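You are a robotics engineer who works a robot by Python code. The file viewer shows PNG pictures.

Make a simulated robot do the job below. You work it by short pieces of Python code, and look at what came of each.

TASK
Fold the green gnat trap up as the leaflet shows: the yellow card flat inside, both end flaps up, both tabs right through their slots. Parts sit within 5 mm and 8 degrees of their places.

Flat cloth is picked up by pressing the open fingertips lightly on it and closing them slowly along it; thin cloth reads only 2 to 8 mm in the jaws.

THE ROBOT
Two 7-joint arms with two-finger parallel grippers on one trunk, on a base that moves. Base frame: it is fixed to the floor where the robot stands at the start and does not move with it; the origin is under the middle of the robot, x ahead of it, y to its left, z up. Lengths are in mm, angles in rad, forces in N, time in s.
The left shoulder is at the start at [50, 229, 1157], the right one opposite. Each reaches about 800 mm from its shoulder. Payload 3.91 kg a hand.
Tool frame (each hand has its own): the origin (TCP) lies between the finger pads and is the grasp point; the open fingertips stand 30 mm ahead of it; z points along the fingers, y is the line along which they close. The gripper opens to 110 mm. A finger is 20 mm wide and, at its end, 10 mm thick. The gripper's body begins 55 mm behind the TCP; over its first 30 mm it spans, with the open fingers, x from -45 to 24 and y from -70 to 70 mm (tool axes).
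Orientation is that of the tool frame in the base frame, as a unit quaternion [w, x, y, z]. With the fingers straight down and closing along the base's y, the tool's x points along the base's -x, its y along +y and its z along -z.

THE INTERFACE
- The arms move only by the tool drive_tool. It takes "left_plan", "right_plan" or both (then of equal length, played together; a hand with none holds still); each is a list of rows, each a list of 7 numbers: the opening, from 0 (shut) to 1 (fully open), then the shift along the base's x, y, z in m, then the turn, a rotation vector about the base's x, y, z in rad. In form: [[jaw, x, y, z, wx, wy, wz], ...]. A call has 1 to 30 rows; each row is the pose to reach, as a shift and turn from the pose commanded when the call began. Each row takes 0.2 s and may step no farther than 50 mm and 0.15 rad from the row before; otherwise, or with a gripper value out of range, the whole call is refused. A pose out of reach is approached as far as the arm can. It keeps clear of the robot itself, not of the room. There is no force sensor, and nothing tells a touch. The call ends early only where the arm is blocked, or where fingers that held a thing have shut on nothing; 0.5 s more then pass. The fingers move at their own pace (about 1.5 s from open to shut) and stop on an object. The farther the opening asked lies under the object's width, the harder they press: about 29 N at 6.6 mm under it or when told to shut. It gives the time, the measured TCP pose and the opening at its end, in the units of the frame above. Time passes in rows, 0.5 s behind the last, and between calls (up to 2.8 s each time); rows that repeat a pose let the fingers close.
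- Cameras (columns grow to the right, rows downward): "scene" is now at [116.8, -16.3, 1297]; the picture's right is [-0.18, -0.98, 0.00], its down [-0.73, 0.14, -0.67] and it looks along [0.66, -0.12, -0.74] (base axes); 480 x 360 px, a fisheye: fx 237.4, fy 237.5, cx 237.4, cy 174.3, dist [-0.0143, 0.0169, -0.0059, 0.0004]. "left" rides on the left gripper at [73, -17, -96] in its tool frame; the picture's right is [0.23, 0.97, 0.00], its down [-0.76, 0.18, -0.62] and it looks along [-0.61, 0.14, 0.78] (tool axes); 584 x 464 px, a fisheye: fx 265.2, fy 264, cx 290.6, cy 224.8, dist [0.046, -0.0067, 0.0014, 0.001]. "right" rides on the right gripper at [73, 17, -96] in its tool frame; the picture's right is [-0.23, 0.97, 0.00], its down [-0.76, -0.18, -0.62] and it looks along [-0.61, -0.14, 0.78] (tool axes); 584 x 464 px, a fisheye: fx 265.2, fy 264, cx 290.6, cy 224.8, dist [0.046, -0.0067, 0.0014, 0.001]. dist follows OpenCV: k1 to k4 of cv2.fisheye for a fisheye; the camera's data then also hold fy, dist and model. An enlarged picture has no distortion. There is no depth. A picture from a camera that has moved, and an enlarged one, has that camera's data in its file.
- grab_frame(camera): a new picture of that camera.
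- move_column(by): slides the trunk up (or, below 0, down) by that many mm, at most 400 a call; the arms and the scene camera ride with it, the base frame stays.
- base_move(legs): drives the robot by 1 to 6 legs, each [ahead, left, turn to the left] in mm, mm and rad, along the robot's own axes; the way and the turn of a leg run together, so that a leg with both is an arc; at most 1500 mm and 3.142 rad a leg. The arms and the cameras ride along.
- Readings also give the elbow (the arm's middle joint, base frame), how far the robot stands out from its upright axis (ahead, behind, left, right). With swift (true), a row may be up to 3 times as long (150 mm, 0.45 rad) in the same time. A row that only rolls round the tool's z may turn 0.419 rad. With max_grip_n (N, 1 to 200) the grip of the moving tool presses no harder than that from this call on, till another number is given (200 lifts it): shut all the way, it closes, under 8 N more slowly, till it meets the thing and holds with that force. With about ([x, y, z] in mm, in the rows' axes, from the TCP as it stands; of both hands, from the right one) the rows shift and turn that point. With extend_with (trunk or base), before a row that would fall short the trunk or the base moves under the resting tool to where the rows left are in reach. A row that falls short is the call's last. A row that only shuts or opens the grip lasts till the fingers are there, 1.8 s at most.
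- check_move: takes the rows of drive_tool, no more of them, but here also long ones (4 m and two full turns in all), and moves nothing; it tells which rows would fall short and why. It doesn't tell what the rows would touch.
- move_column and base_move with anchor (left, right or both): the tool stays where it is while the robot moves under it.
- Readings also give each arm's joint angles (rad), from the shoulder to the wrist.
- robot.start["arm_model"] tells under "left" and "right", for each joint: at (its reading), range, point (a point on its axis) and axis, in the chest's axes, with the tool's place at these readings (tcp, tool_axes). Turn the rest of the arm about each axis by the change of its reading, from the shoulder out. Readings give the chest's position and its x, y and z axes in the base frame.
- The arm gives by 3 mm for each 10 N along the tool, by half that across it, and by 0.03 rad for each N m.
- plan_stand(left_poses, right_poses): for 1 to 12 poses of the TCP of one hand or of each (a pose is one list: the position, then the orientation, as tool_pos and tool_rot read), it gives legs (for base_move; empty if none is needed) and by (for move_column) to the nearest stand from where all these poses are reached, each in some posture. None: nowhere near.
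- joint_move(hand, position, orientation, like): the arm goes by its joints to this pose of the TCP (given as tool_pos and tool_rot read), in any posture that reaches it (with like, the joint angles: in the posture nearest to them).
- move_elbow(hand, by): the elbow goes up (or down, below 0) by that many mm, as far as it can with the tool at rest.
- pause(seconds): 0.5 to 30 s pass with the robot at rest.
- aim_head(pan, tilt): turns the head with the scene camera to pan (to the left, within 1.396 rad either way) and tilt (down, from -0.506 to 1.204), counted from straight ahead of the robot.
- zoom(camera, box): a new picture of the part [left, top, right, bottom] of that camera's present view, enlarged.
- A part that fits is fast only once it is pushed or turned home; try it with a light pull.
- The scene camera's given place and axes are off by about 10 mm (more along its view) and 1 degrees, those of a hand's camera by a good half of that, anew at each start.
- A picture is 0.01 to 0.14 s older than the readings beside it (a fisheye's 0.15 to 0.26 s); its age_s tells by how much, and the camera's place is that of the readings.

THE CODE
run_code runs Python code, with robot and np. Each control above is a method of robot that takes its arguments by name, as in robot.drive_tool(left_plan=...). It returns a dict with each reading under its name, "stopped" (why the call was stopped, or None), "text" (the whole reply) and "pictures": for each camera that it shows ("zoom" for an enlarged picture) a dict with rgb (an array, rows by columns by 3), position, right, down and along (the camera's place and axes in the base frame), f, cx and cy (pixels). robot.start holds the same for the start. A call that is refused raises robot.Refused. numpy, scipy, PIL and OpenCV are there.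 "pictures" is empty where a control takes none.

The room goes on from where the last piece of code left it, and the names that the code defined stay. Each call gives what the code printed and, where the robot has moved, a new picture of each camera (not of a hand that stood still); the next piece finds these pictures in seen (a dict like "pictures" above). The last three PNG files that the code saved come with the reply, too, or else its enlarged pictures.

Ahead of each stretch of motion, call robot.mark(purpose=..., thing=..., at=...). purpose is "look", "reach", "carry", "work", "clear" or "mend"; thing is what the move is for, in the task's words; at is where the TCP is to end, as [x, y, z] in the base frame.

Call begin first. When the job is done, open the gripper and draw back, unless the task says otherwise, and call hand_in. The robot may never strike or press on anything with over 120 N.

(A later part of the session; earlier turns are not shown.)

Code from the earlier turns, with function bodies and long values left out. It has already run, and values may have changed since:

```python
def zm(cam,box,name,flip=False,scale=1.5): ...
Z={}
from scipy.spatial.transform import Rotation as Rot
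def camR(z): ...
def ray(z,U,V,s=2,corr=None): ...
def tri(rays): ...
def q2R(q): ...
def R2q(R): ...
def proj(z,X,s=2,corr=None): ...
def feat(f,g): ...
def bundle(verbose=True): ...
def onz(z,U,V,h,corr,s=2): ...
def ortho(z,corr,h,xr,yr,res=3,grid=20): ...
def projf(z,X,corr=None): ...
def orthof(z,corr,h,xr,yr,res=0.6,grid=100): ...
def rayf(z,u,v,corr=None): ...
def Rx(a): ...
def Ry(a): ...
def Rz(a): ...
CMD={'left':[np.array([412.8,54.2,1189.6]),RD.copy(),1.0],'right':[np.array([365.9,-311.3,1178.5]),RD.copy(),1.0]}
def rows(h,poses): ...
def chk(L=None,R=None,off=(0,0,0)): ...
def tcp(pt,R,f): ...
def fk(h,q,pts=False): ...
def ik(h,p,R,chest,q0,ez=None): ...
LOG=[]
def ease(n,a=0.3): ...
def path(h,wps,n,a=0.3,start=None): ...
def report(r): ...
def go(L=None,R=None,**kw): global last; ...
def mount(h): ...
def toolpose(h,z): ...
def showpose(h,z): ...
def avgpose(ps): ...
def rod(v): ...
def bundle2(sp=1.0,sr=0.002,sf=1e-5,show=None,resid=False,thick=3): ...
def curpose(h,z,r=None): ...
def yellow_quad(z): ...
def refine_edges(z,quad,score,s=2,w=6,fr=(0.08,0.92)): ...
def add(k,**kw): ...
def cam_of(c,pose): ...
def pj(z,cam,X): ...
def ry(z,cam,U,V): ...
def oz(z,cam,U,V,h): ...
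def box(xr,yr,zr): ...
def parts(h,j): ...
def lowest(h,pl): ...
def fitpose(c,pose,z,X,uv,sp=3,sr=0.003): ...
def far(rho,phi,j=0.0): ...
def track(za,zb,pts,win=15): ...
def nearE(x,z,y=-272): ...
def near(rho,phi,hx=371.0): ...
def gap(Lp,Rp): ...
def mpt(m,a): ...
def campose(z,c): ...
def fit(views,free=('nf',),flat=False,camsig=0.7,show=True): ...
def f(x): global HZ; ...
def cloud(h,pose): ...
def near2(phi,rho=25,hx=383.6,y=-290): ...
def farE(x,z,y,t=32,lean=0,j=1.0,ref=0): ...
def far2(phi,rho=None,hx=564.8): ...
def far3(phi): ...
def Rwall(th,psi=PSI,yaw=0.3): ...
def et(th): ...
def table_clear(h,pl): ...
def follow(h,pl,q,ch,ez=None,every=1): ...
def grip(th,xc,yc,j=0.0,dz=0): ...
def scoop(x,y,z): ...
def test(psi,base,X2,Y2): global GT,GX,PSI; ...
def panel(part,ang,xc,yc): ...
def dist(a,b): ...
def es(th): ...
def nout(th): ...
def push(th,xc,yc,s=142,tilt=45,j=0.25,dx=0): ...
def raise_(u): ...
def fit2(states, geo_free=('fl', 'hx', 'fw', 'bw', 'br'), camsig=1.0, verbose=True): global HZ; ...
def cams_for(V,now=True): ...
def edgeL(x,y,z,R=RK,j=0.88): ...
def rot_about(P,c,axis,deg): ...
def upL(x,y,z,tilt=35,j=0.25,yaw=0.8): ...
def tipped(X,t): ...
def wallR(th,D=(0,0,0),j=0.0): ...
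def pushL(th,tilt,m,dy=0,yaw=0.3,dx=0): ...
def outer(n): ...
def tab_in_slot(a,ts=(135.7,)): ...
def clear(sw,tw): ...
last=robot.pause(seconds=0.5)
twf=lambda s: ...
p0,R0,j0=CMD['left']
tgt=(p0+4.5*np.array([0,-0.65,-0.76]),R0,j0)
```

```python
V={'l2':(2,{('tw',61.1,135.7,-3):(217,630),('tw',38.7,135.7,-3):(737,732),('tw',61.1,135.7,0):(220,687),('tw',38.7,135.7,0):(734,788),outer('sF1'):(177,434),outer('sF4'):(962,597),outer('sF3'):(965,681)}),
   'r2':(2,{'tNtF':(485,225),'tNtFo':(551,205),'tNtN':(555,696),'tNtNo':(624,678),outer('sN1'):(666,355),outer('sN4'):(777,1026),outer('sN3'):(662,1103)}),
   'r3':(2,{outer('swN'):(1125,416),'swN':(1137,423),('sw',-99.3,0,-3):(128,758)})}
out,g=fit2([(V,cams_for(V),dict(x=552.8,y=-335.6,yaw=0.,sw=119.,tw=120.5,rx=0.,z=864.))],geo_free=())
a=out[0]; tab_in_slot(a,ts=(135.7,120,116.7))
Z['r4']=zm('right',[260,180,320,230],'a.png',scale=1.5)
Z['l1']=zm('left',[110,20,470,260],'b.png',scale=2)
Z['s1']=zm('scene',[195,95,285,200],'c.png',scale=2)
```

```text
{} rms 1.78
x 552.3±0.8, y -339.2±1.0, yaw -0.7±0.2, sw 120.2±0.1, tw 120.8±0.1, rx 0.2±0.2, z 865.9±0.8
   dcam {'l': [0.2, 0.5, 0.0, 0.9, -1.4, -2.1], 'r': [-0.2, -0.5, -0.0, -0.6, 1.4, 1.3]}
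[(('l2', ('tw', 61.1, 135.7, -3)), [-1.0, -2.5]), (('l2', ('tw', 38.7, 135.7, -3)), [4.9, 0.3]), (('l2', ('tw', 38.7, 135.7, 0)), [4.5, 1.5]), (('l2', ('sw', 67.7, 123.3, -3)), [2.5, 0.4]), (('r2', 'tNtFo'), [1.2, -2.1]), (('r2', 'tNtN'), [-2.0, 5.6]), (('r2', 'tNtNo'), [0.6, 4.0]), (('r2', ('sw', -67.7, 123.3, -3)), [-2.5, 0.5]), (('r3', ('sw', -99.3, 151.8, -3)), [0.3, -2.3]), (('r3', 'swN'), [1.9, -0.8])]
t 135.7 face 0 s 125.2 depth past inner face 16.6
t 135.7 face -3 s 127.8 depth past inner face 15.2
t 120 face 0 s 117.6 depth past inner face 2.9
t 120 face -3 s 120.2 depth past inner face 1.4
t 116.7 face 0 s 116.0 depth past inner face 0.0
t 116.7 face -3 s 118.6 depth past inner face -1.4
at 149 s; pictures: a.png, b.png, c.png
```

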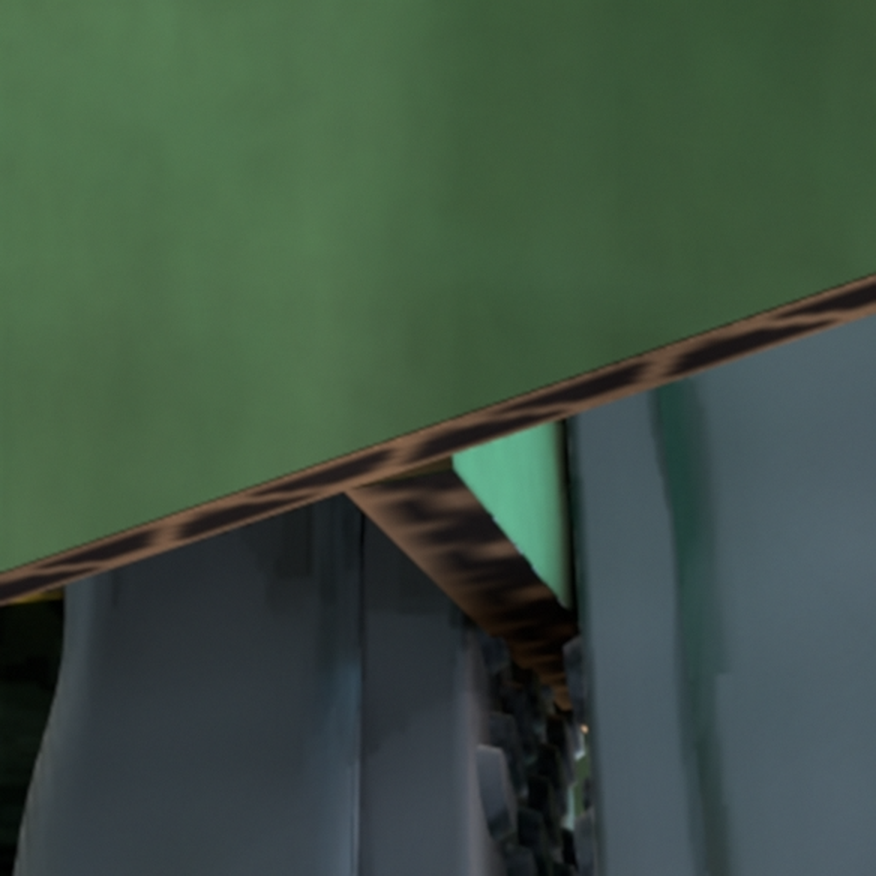

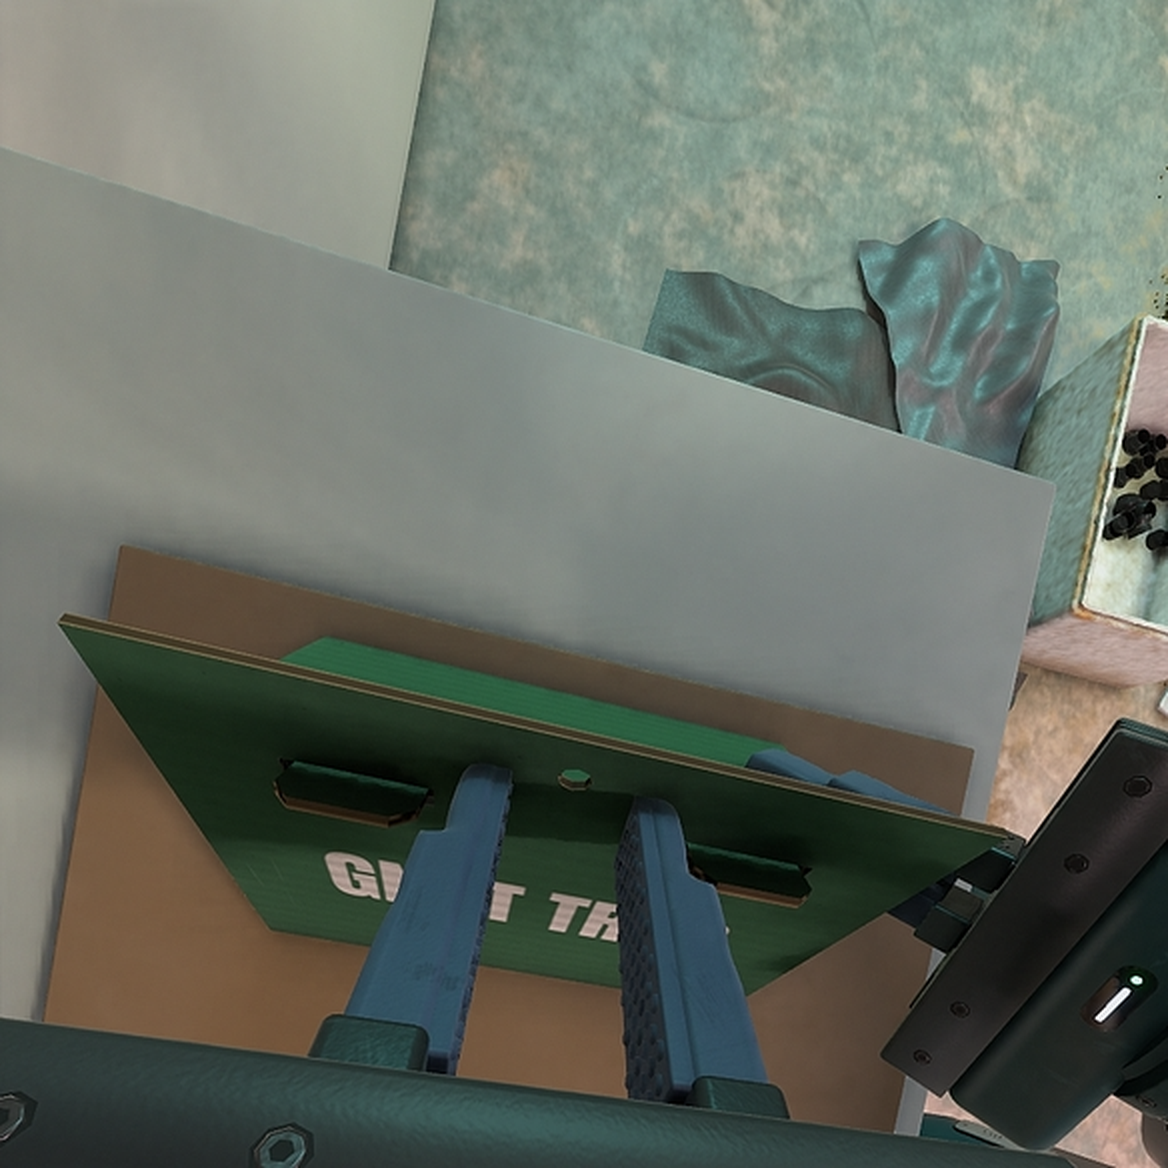

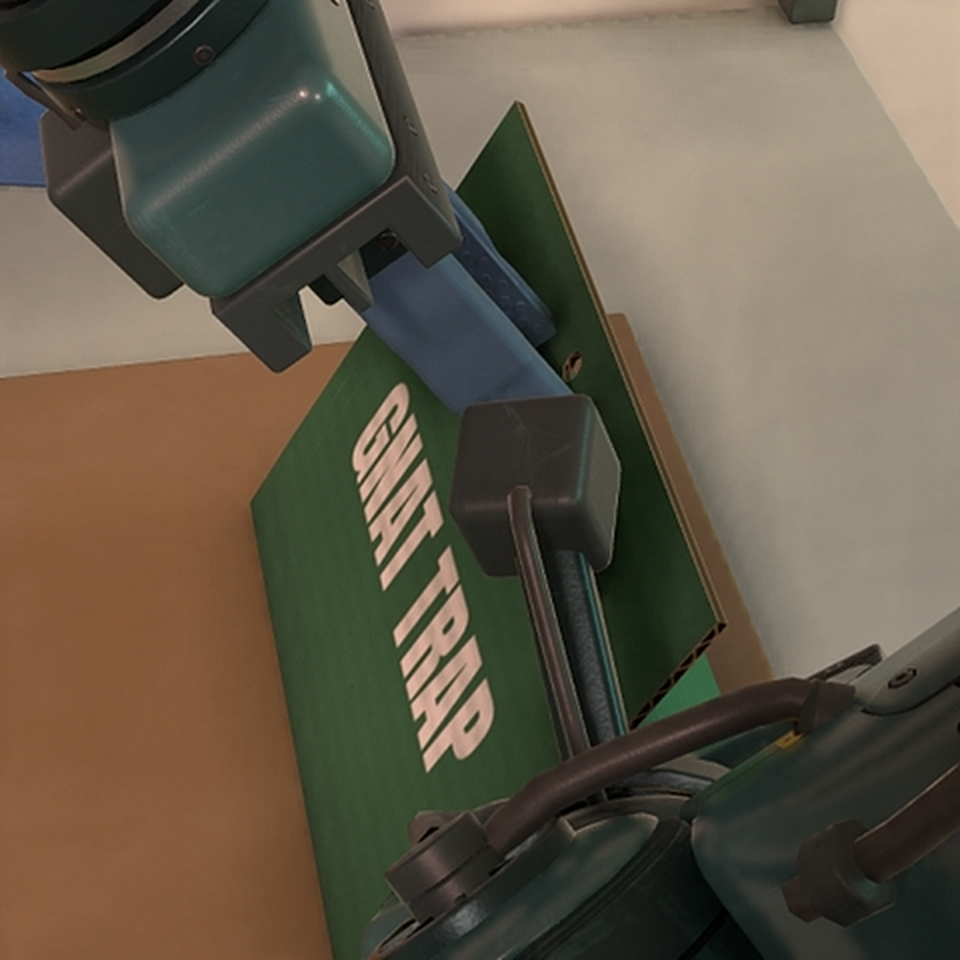

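```python
p0,R0,j0=CMD['left']; LPRESS=(p0.copy(),R0.copy(),j0)
tgt=(p0+18*np.array([0,0.62,0.78]),R0,j0)
robot.mark(purpose='clear',thing='slot wall of the gnat trap',at=[float(v) for v in tgt[0]])
go(L=path('left',[tgt],6))
Z['l2']=zm('left',[110,20,470,260],'a.png',scale=2)
Z['r2']=zm('right',[205,10,315,125],'b.png',scale=2)
Z['r3']=zm('right',[120,140,400,290],'c.png',scale=2)
print(toolpose('left',Z['l2'])[0]-CMD['left'][0], toolpose('right',Z['r2'])[0]-CMD['right'][0])
```

```text
left cmd [ 552.07 -314.76 1010.56] read-cmd [ 0.23  1.26 -0.36] rot [ 0.13  0.07 -0.07] w 27.3 q [1.546, 0.204, -1.499, 1.3, -1.314, 1.091, -0.532] elbow [396.9, 55.0, 1149.5]
right cmd [ 460.41 -360.06  926.58] read-cmd [ 0.79  0.56 -0.58] rot [ 0.03 -0.24 -0.  ] w 2.2 q [1.696, 0.401, -2.14, 2.243, 0.663, -1.77, -1.414] elbow [379.1, -557.0, 1182.5]
stopped: None t 150.4 chest [39.3, -217.7, 1155.8] [45.1, -219.8, -0.007]
[ 0.19  0.91 -0.38] [-0.34  0.84 -0.19]
at 150 s; pictures: scene, left, a.png, b.png, c.png
```

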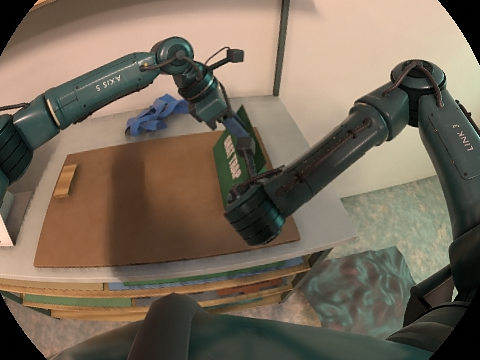

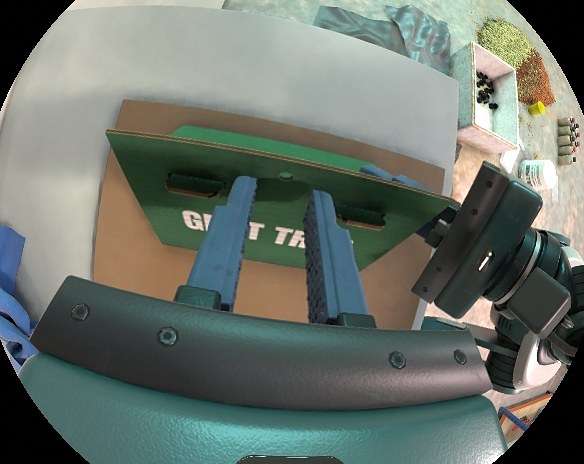

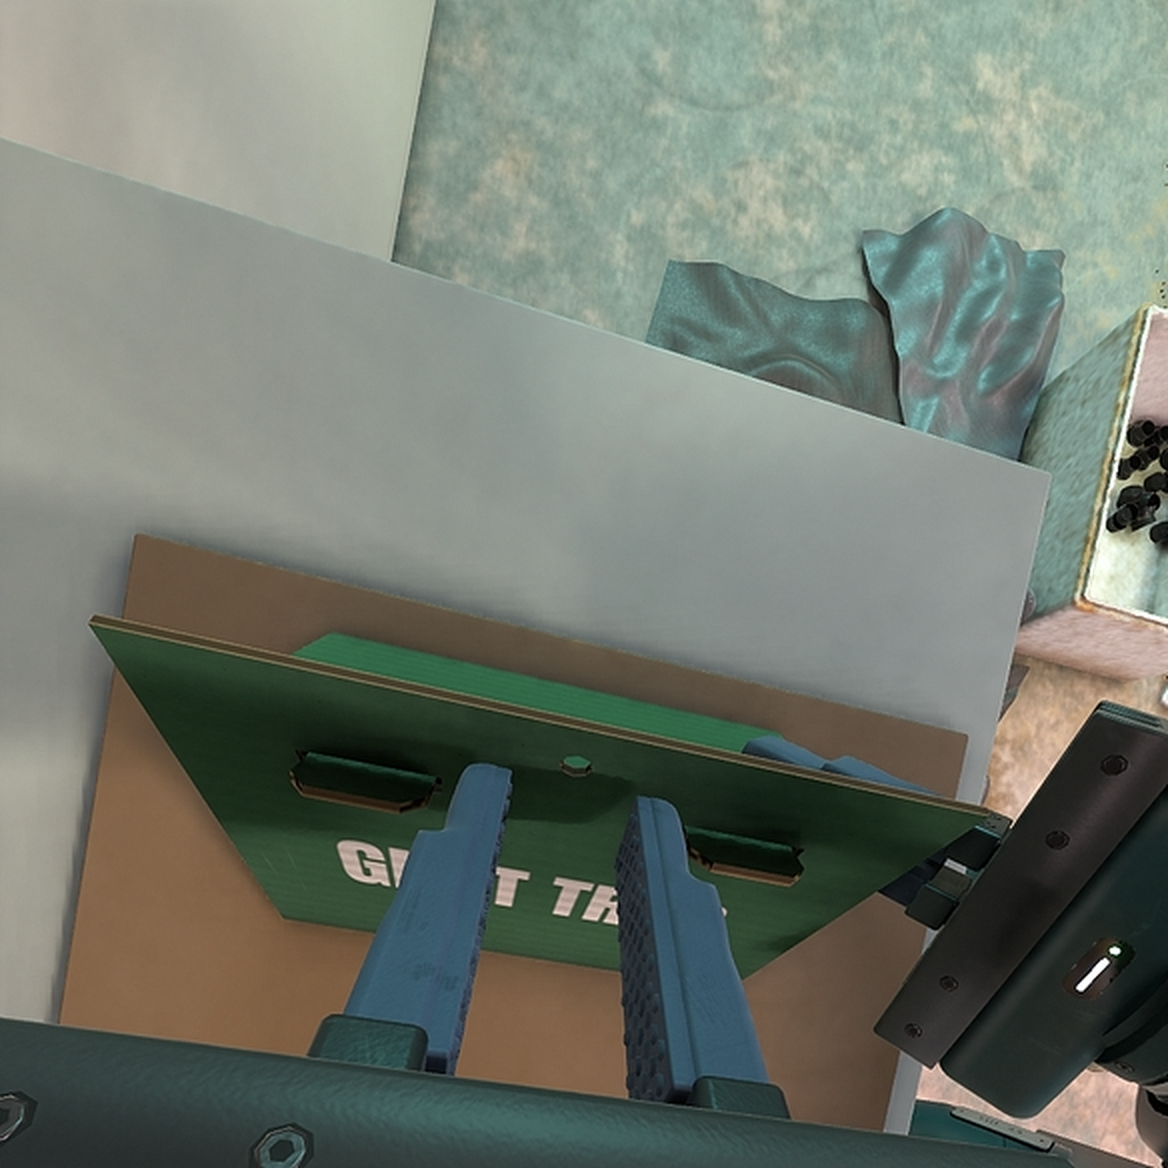

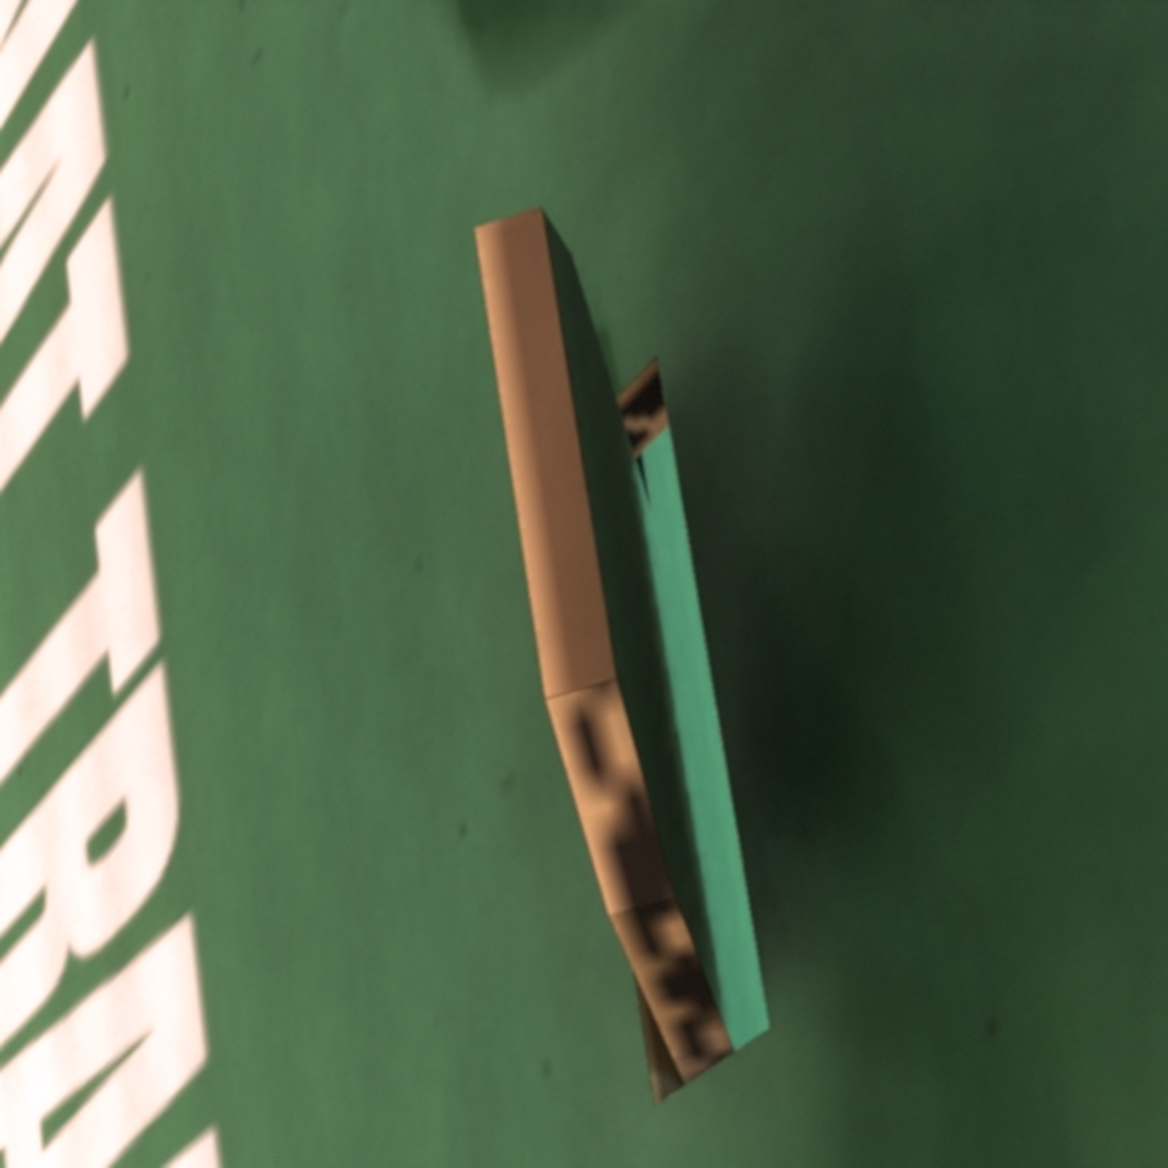

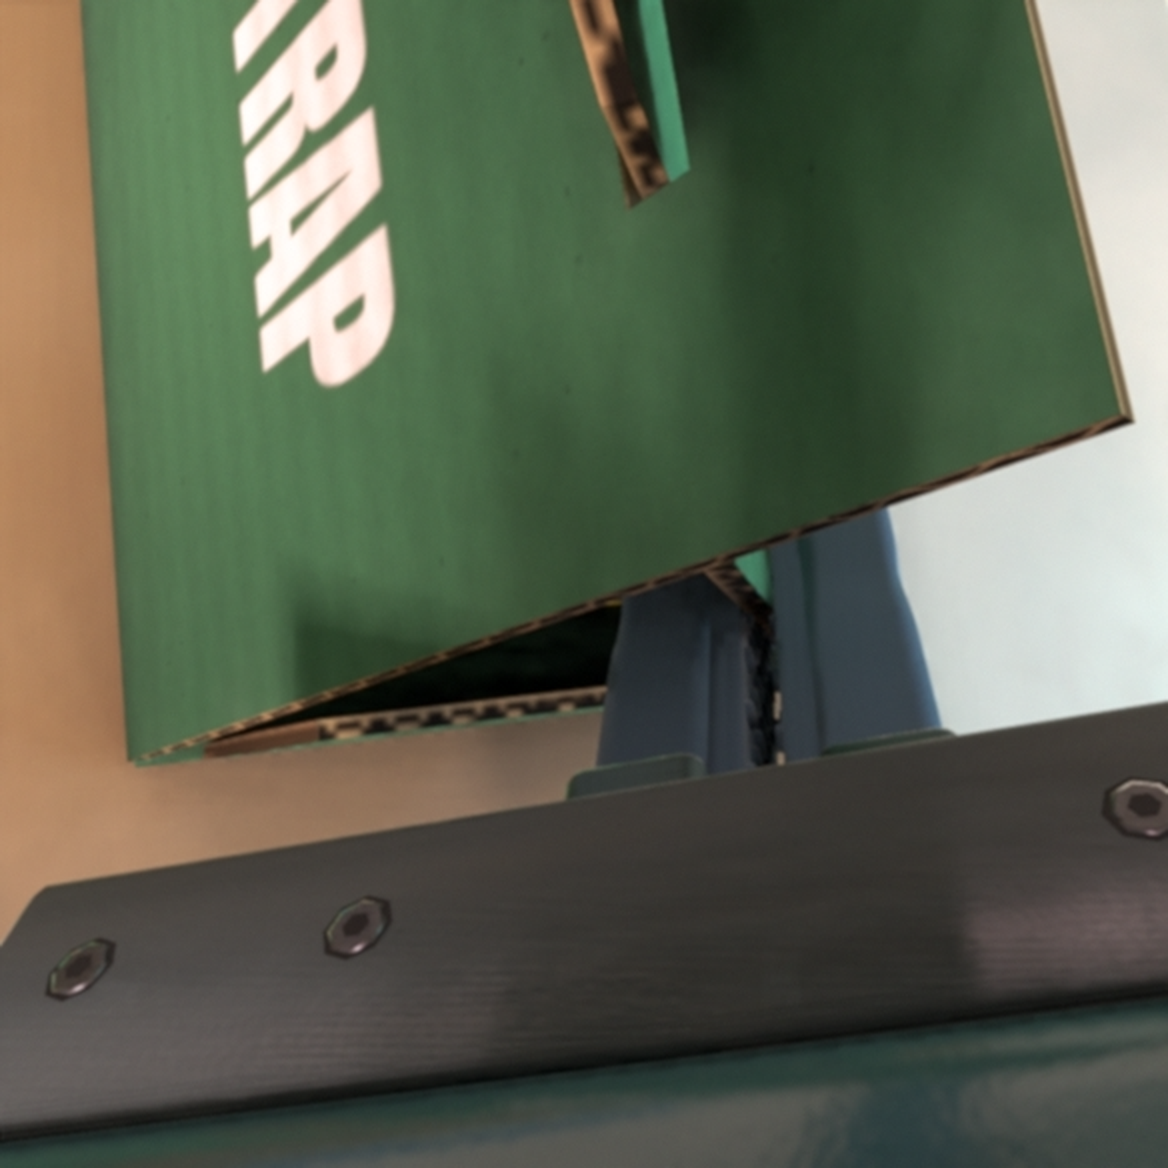

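```python
pR,RR,_=CMD['right']; print(RR)
xc,yc=552.5,-336.3
for j in (0.02,0.12,0.16):
    for sh in (0,3):
        for d in (0,15,30,45,60):
            pose=(pR+sh*RR[:,1]-d*RR[:,2],RR,j); c=cloud('right',pose)
            print(j,sh,d,'sw',dist(c,panel('sw',120.2,xc,yc)),'nf',dist(c,panel('nf',87,xc,yc)))
chk(R=[(pR-d*RR[:,2],RR,0.12) for d in (20,40,60,80,100,120)])
```

```text
[[ 0.69  0.01  0.73]
 [ 0.36 -0.87 -0.34]
 [ 0.63  0.5  -0.6 ]]
0.02 0 0 sw 11 nf 17
0.02 0 15 sw 11 nf 19
0.02 0 30 sw 11 nf 22
0.02 0 45 sw 14 nf 32
0.02 0 60 sw 14 nf 44
0.02 3 0 sw 12 nf 19
0.02 3 15 sw 13 nf 20
0.02 3 30 sw 12 nf 24
0.02 3 45 sw 15 nf 34
0.02 3 60 sw 15 nf 46
0.12 0 0 sw 9 nf 15
0.12 0 15 sw 9 nf 17
0.12 0 30 sw 9 nf 20
0.12 0 45 sw 11 nf 29
0.12 0 60 sw 11 nf 42
0.12 3 0 sw 11 nf 16
0.12 3 15 sw 10 nf 18
0.12 3 30 sw 11 nf 21
0.12 3 45 sw 13 nf 31
0.12 3 60 sw 13 nf 43
0.16 0 0 sw 9 nf 14
0.16 0 15 sw 9 nf 16
0.16 0 30 sw 9 nf 18
0.16 0 45 sw 11 nf 28
0.16 0 60 sw 11 nf 41
0.16 3 0 sw 10 nf 15
0.16 3 15 sw 9 nf 17
0.16 3 30 sw 10 nf 20
0.16 3 45 sw 12 nf 30
0.16 3 60 sw 12 nf 42
every row is in reach
at 150 s; pictures: scene
```

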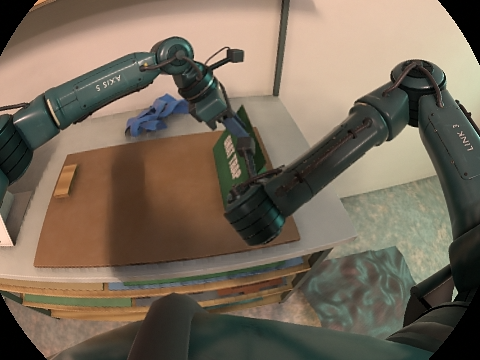

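```python
robot.mark(purpose='clear',thing='tab wall of the gnat trap',at=[float(v) for v in pR])
go(R=[(pR,RR,0.13)])
Z['l2']=zm('left',[110,20,470,260],'a.png',scale=1.5)
Z['r2']=zm('right',[205,10,315,125],'b.png',scale=2)
Z['r3']=zm('right',[120,140,400,290],'c.png',scale=2)
```

```text
left cmd [ 552.07 -314.76 1010.56] read-cmd [ 0.23  1.26 -0.46] rot [ 0.13  0.07 -0.07] w 27.3 q [1.546, 0.204, -1.499, 1.3, -1.314, 1.091, -0.532] elbow [396.9, 55.0, 1149.5]
right cmd [ 460.41 -360.06  926.58] read-cmd [ 0.89  0.46 -0.38] rot [ 0.03 -0.24 -0.  ] w 14.3 q [1.698, 0.401, -2.14, 2.243, 0.663, -1.77, -1.414] elbow [379.1, -557.0, 1182.5]
stopped: None t 151.4 chest [39.4, -217.8, 1155.8] [45.1, -219.9, -0.007]
at 151 s; pictures: scene, right, a.png, b.png, c.png
```

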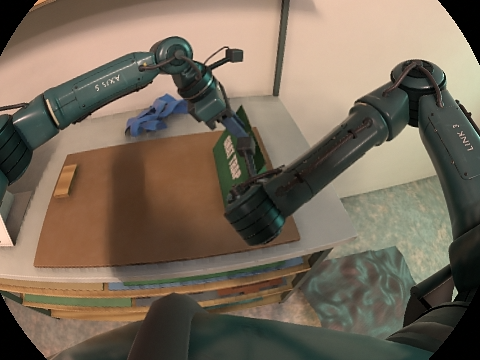

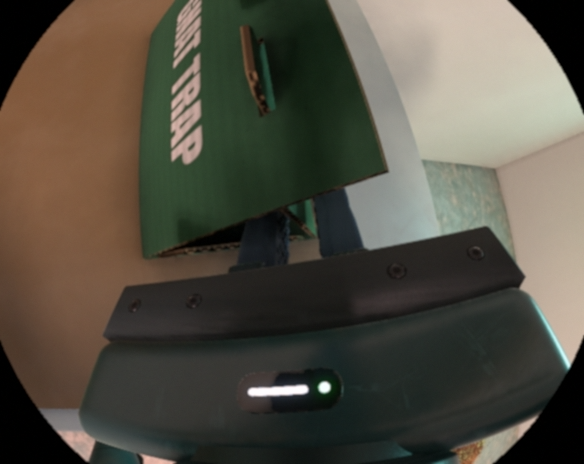

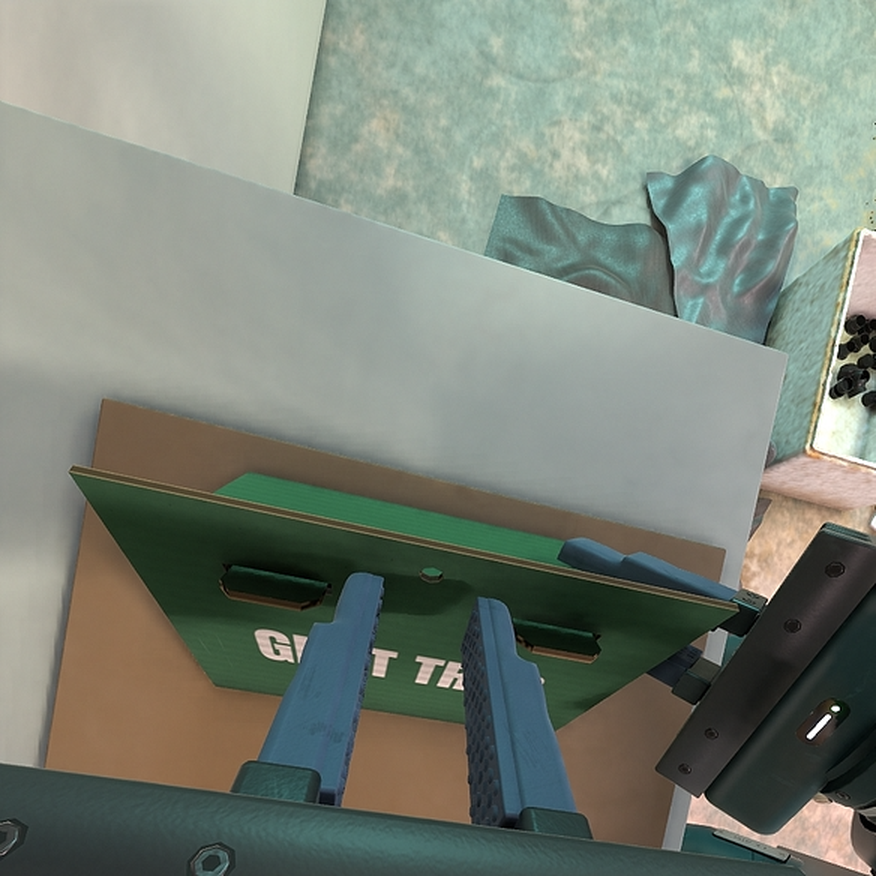

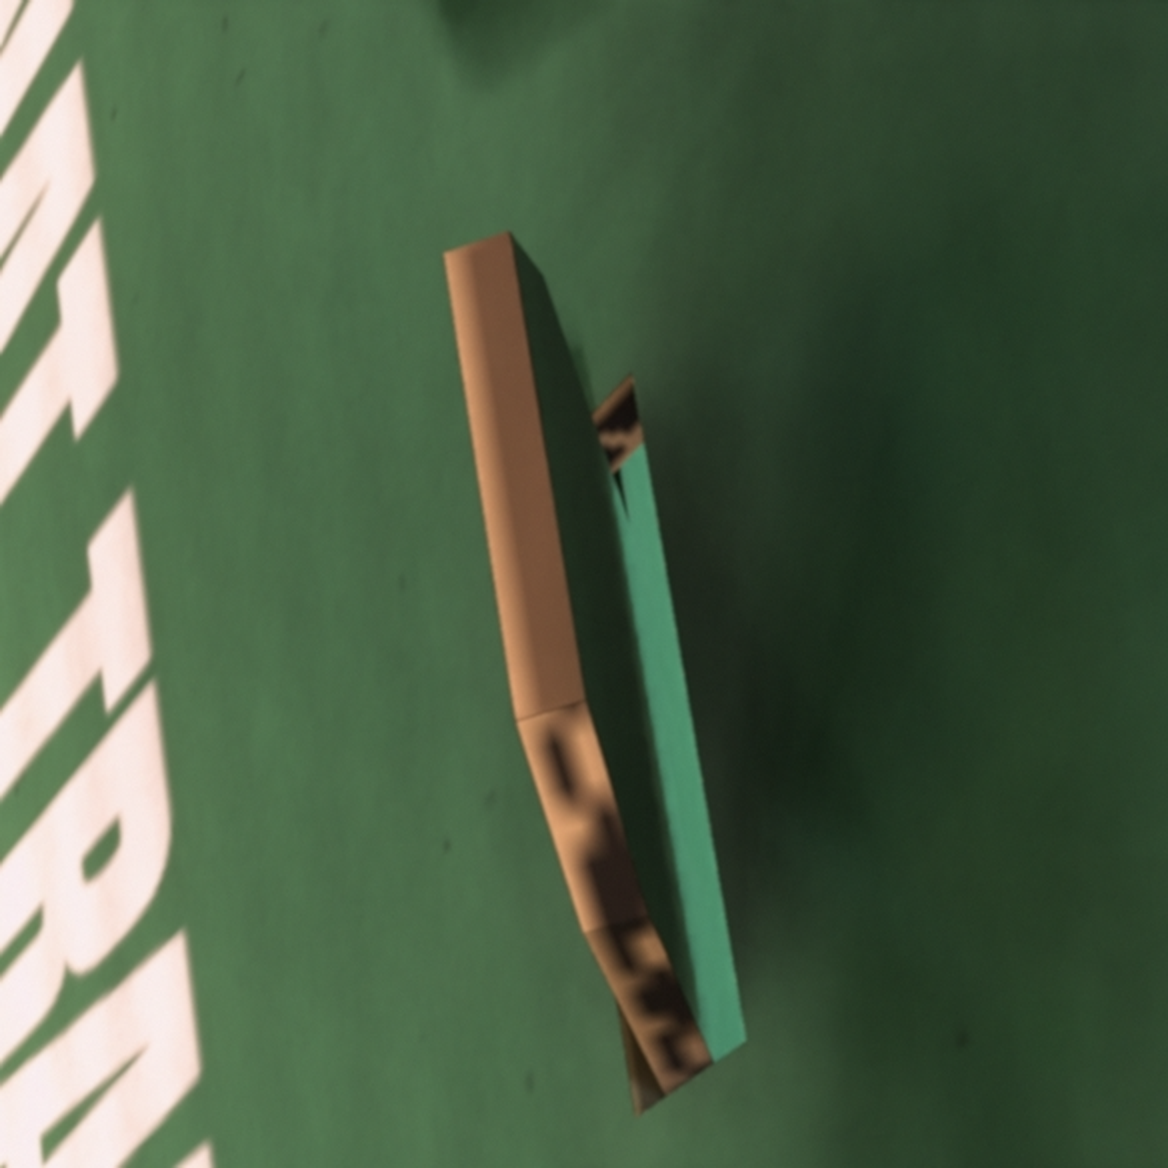

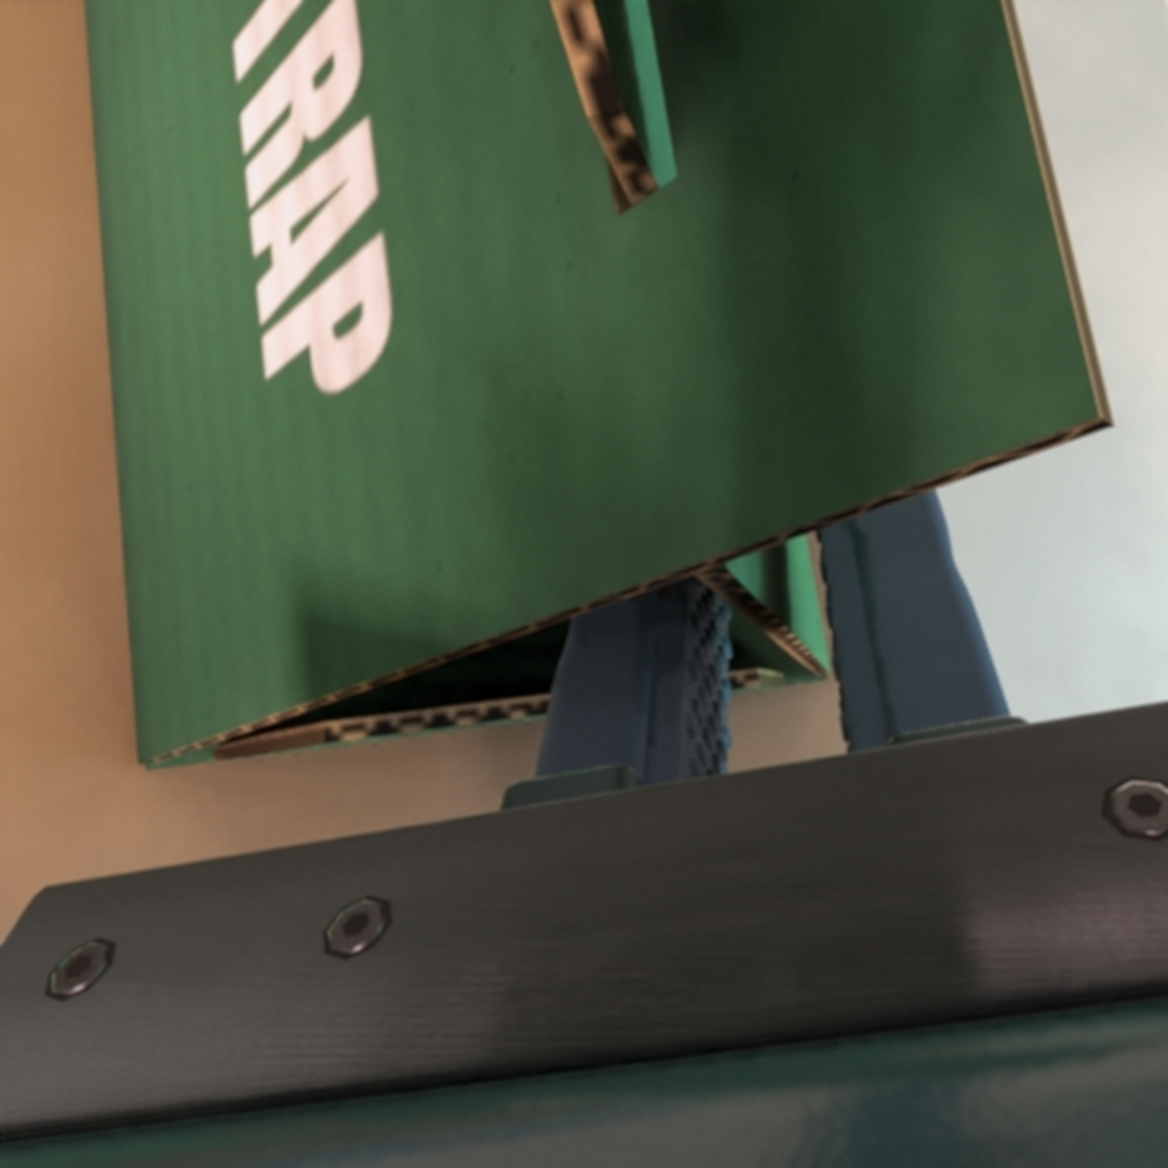

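```python
pL,RL,jL=CMD['left']
n=12
Rp=path('right',[(pR-62*RR[:,2],RR,0.13),(pR-125*RR[:,2]+[0,-15,10],RR,1.0)],n)
Lp=path('left',[(pL+[3,28,22],RL,0.25),(np.array([648.,-175,1055]),RL,1.0)],n)
print(gap(Lp,Rp))
for h,pl in (('right',Rp),('left',Lp)):
    print(h,[(round(p[2],2),dist(cloud(h,p),panel('sw',120.2,xc,yc)),dist(cloud(h,p),panel('tw',120.8,xc,yc)),dist(cloud(h,p),panel('nf',87,xc,yc))) for p in pl])
c=cloud('left',Lp[-1]); print(c.max(0))
txt=robot.check_move(left_plan=rows('left',Lp),right_plan=rows('right',Rp))['text']; print(txt)
if 'every row is in reach' in txt and min(gap(Lp,Rp))>=12 and c[:,2].max()<1290:
    robot.mark(purpose='clear',thing='gnat trap',at=[float(v) for v in Rp[-1][0]])
    go(L=Lp,R=Rp)
```

```text
[21, 30, 43, 56, 72, 92, 115, 141, 170, 193, 210, 214]
right [(np.float64(0.13), 9, 6, 15), (np.float64(0.13), 9, 7, 16), (np.float64(0.13), 8, 6, 16), (np.float64(0.13), 10, 6, 22), (np.float64(0.13), 11, 7, 33), (np.float64(0.16), 12, 13, 45), (np.float64(0.34), 21, 24, 54), (np.float64(0.52), 33, 36, 63), (np.float64(0.7), 45, 49, 73), (np.float64(0.85), 58, 61, 83), (np.float64(0.96), 66, 69, 90), (np.float64(1.0), 69, 72, 92)]
left [(np.float64(0.25), 14, 12, 119), (np.float64(0.25), 26, 22, 126), (np.float64(0.25), 42, 36, 135), (np.float64(0.34), 58, 48, 140), (np.float64(0.43), 73, 61, 147), (np.float64(0.53), 88, 75, 157), (np.float64(0.63), 103, 89, 168), (np.float64(0.73), 117, 105, 181), (np.float64(0.83), 130, 117, 195), (np.float64(0.92), 142, 128, 208), (np.float64(0.98), 150, 136, 217), (np.float64(1.0), 152, 138, 220)]
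[ 719.06  -11.88 1264.47]
every row is in reach
left cmd [ 648. -175. 1055.] read-cmd [-0.4  0.4 -0.2] rot [-0.3  -0.   -0.04] w 108.3 q [1.587, 0.312, -1.393, 0.913, -1.164, 1.372, -0.979] elbow [391.0, 86.0, 1163.7]
right cmd [ 369.46 -333.12 1011.38] read-cmd [-1.86  0.92 -0.08] rot [-0.05 -0.42 -0.11] w 110.0 q [2.14, 0.103, -2.072, 2.503, 1.229, -1.737, -1.031] elbow [355.5, -459.5, 1314.5]
stopped: None t 154.3 chest [40.3, -217.8, 1157.0] [45.1, -219.9, -0.007]
at 154 s; pictures: scene, right, left
```

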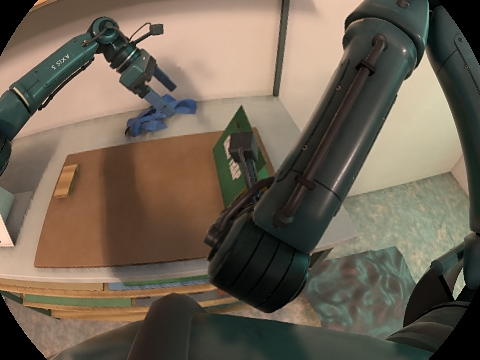

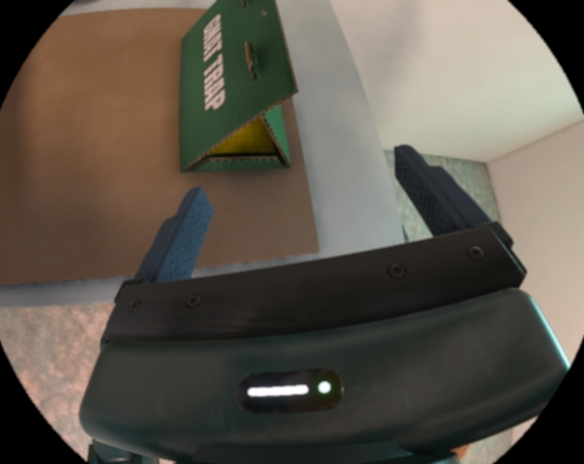

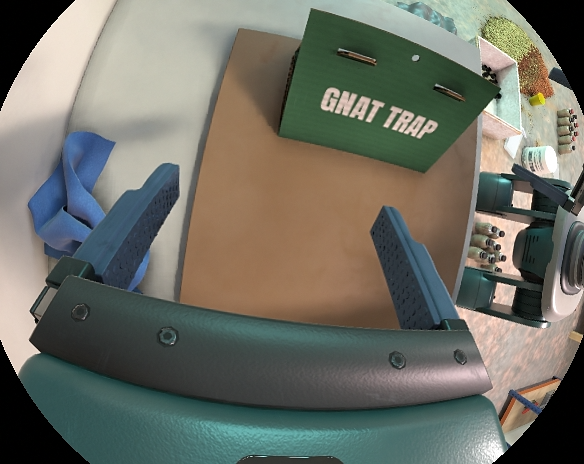

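```python
last=robot.pause(seconds=1.0)
Z['r5']=zm('right',[170,70,310,190],'a.png',scale=2)
Z['l5']=zm('left',[250,0,390,145],'b.png',scale=2)
Z['l6']=zm('left',[265,0,510,185],'c.png',scale=2)
```

```text
at 155 s; pictures: scene, a.png, b.png, c.png
```

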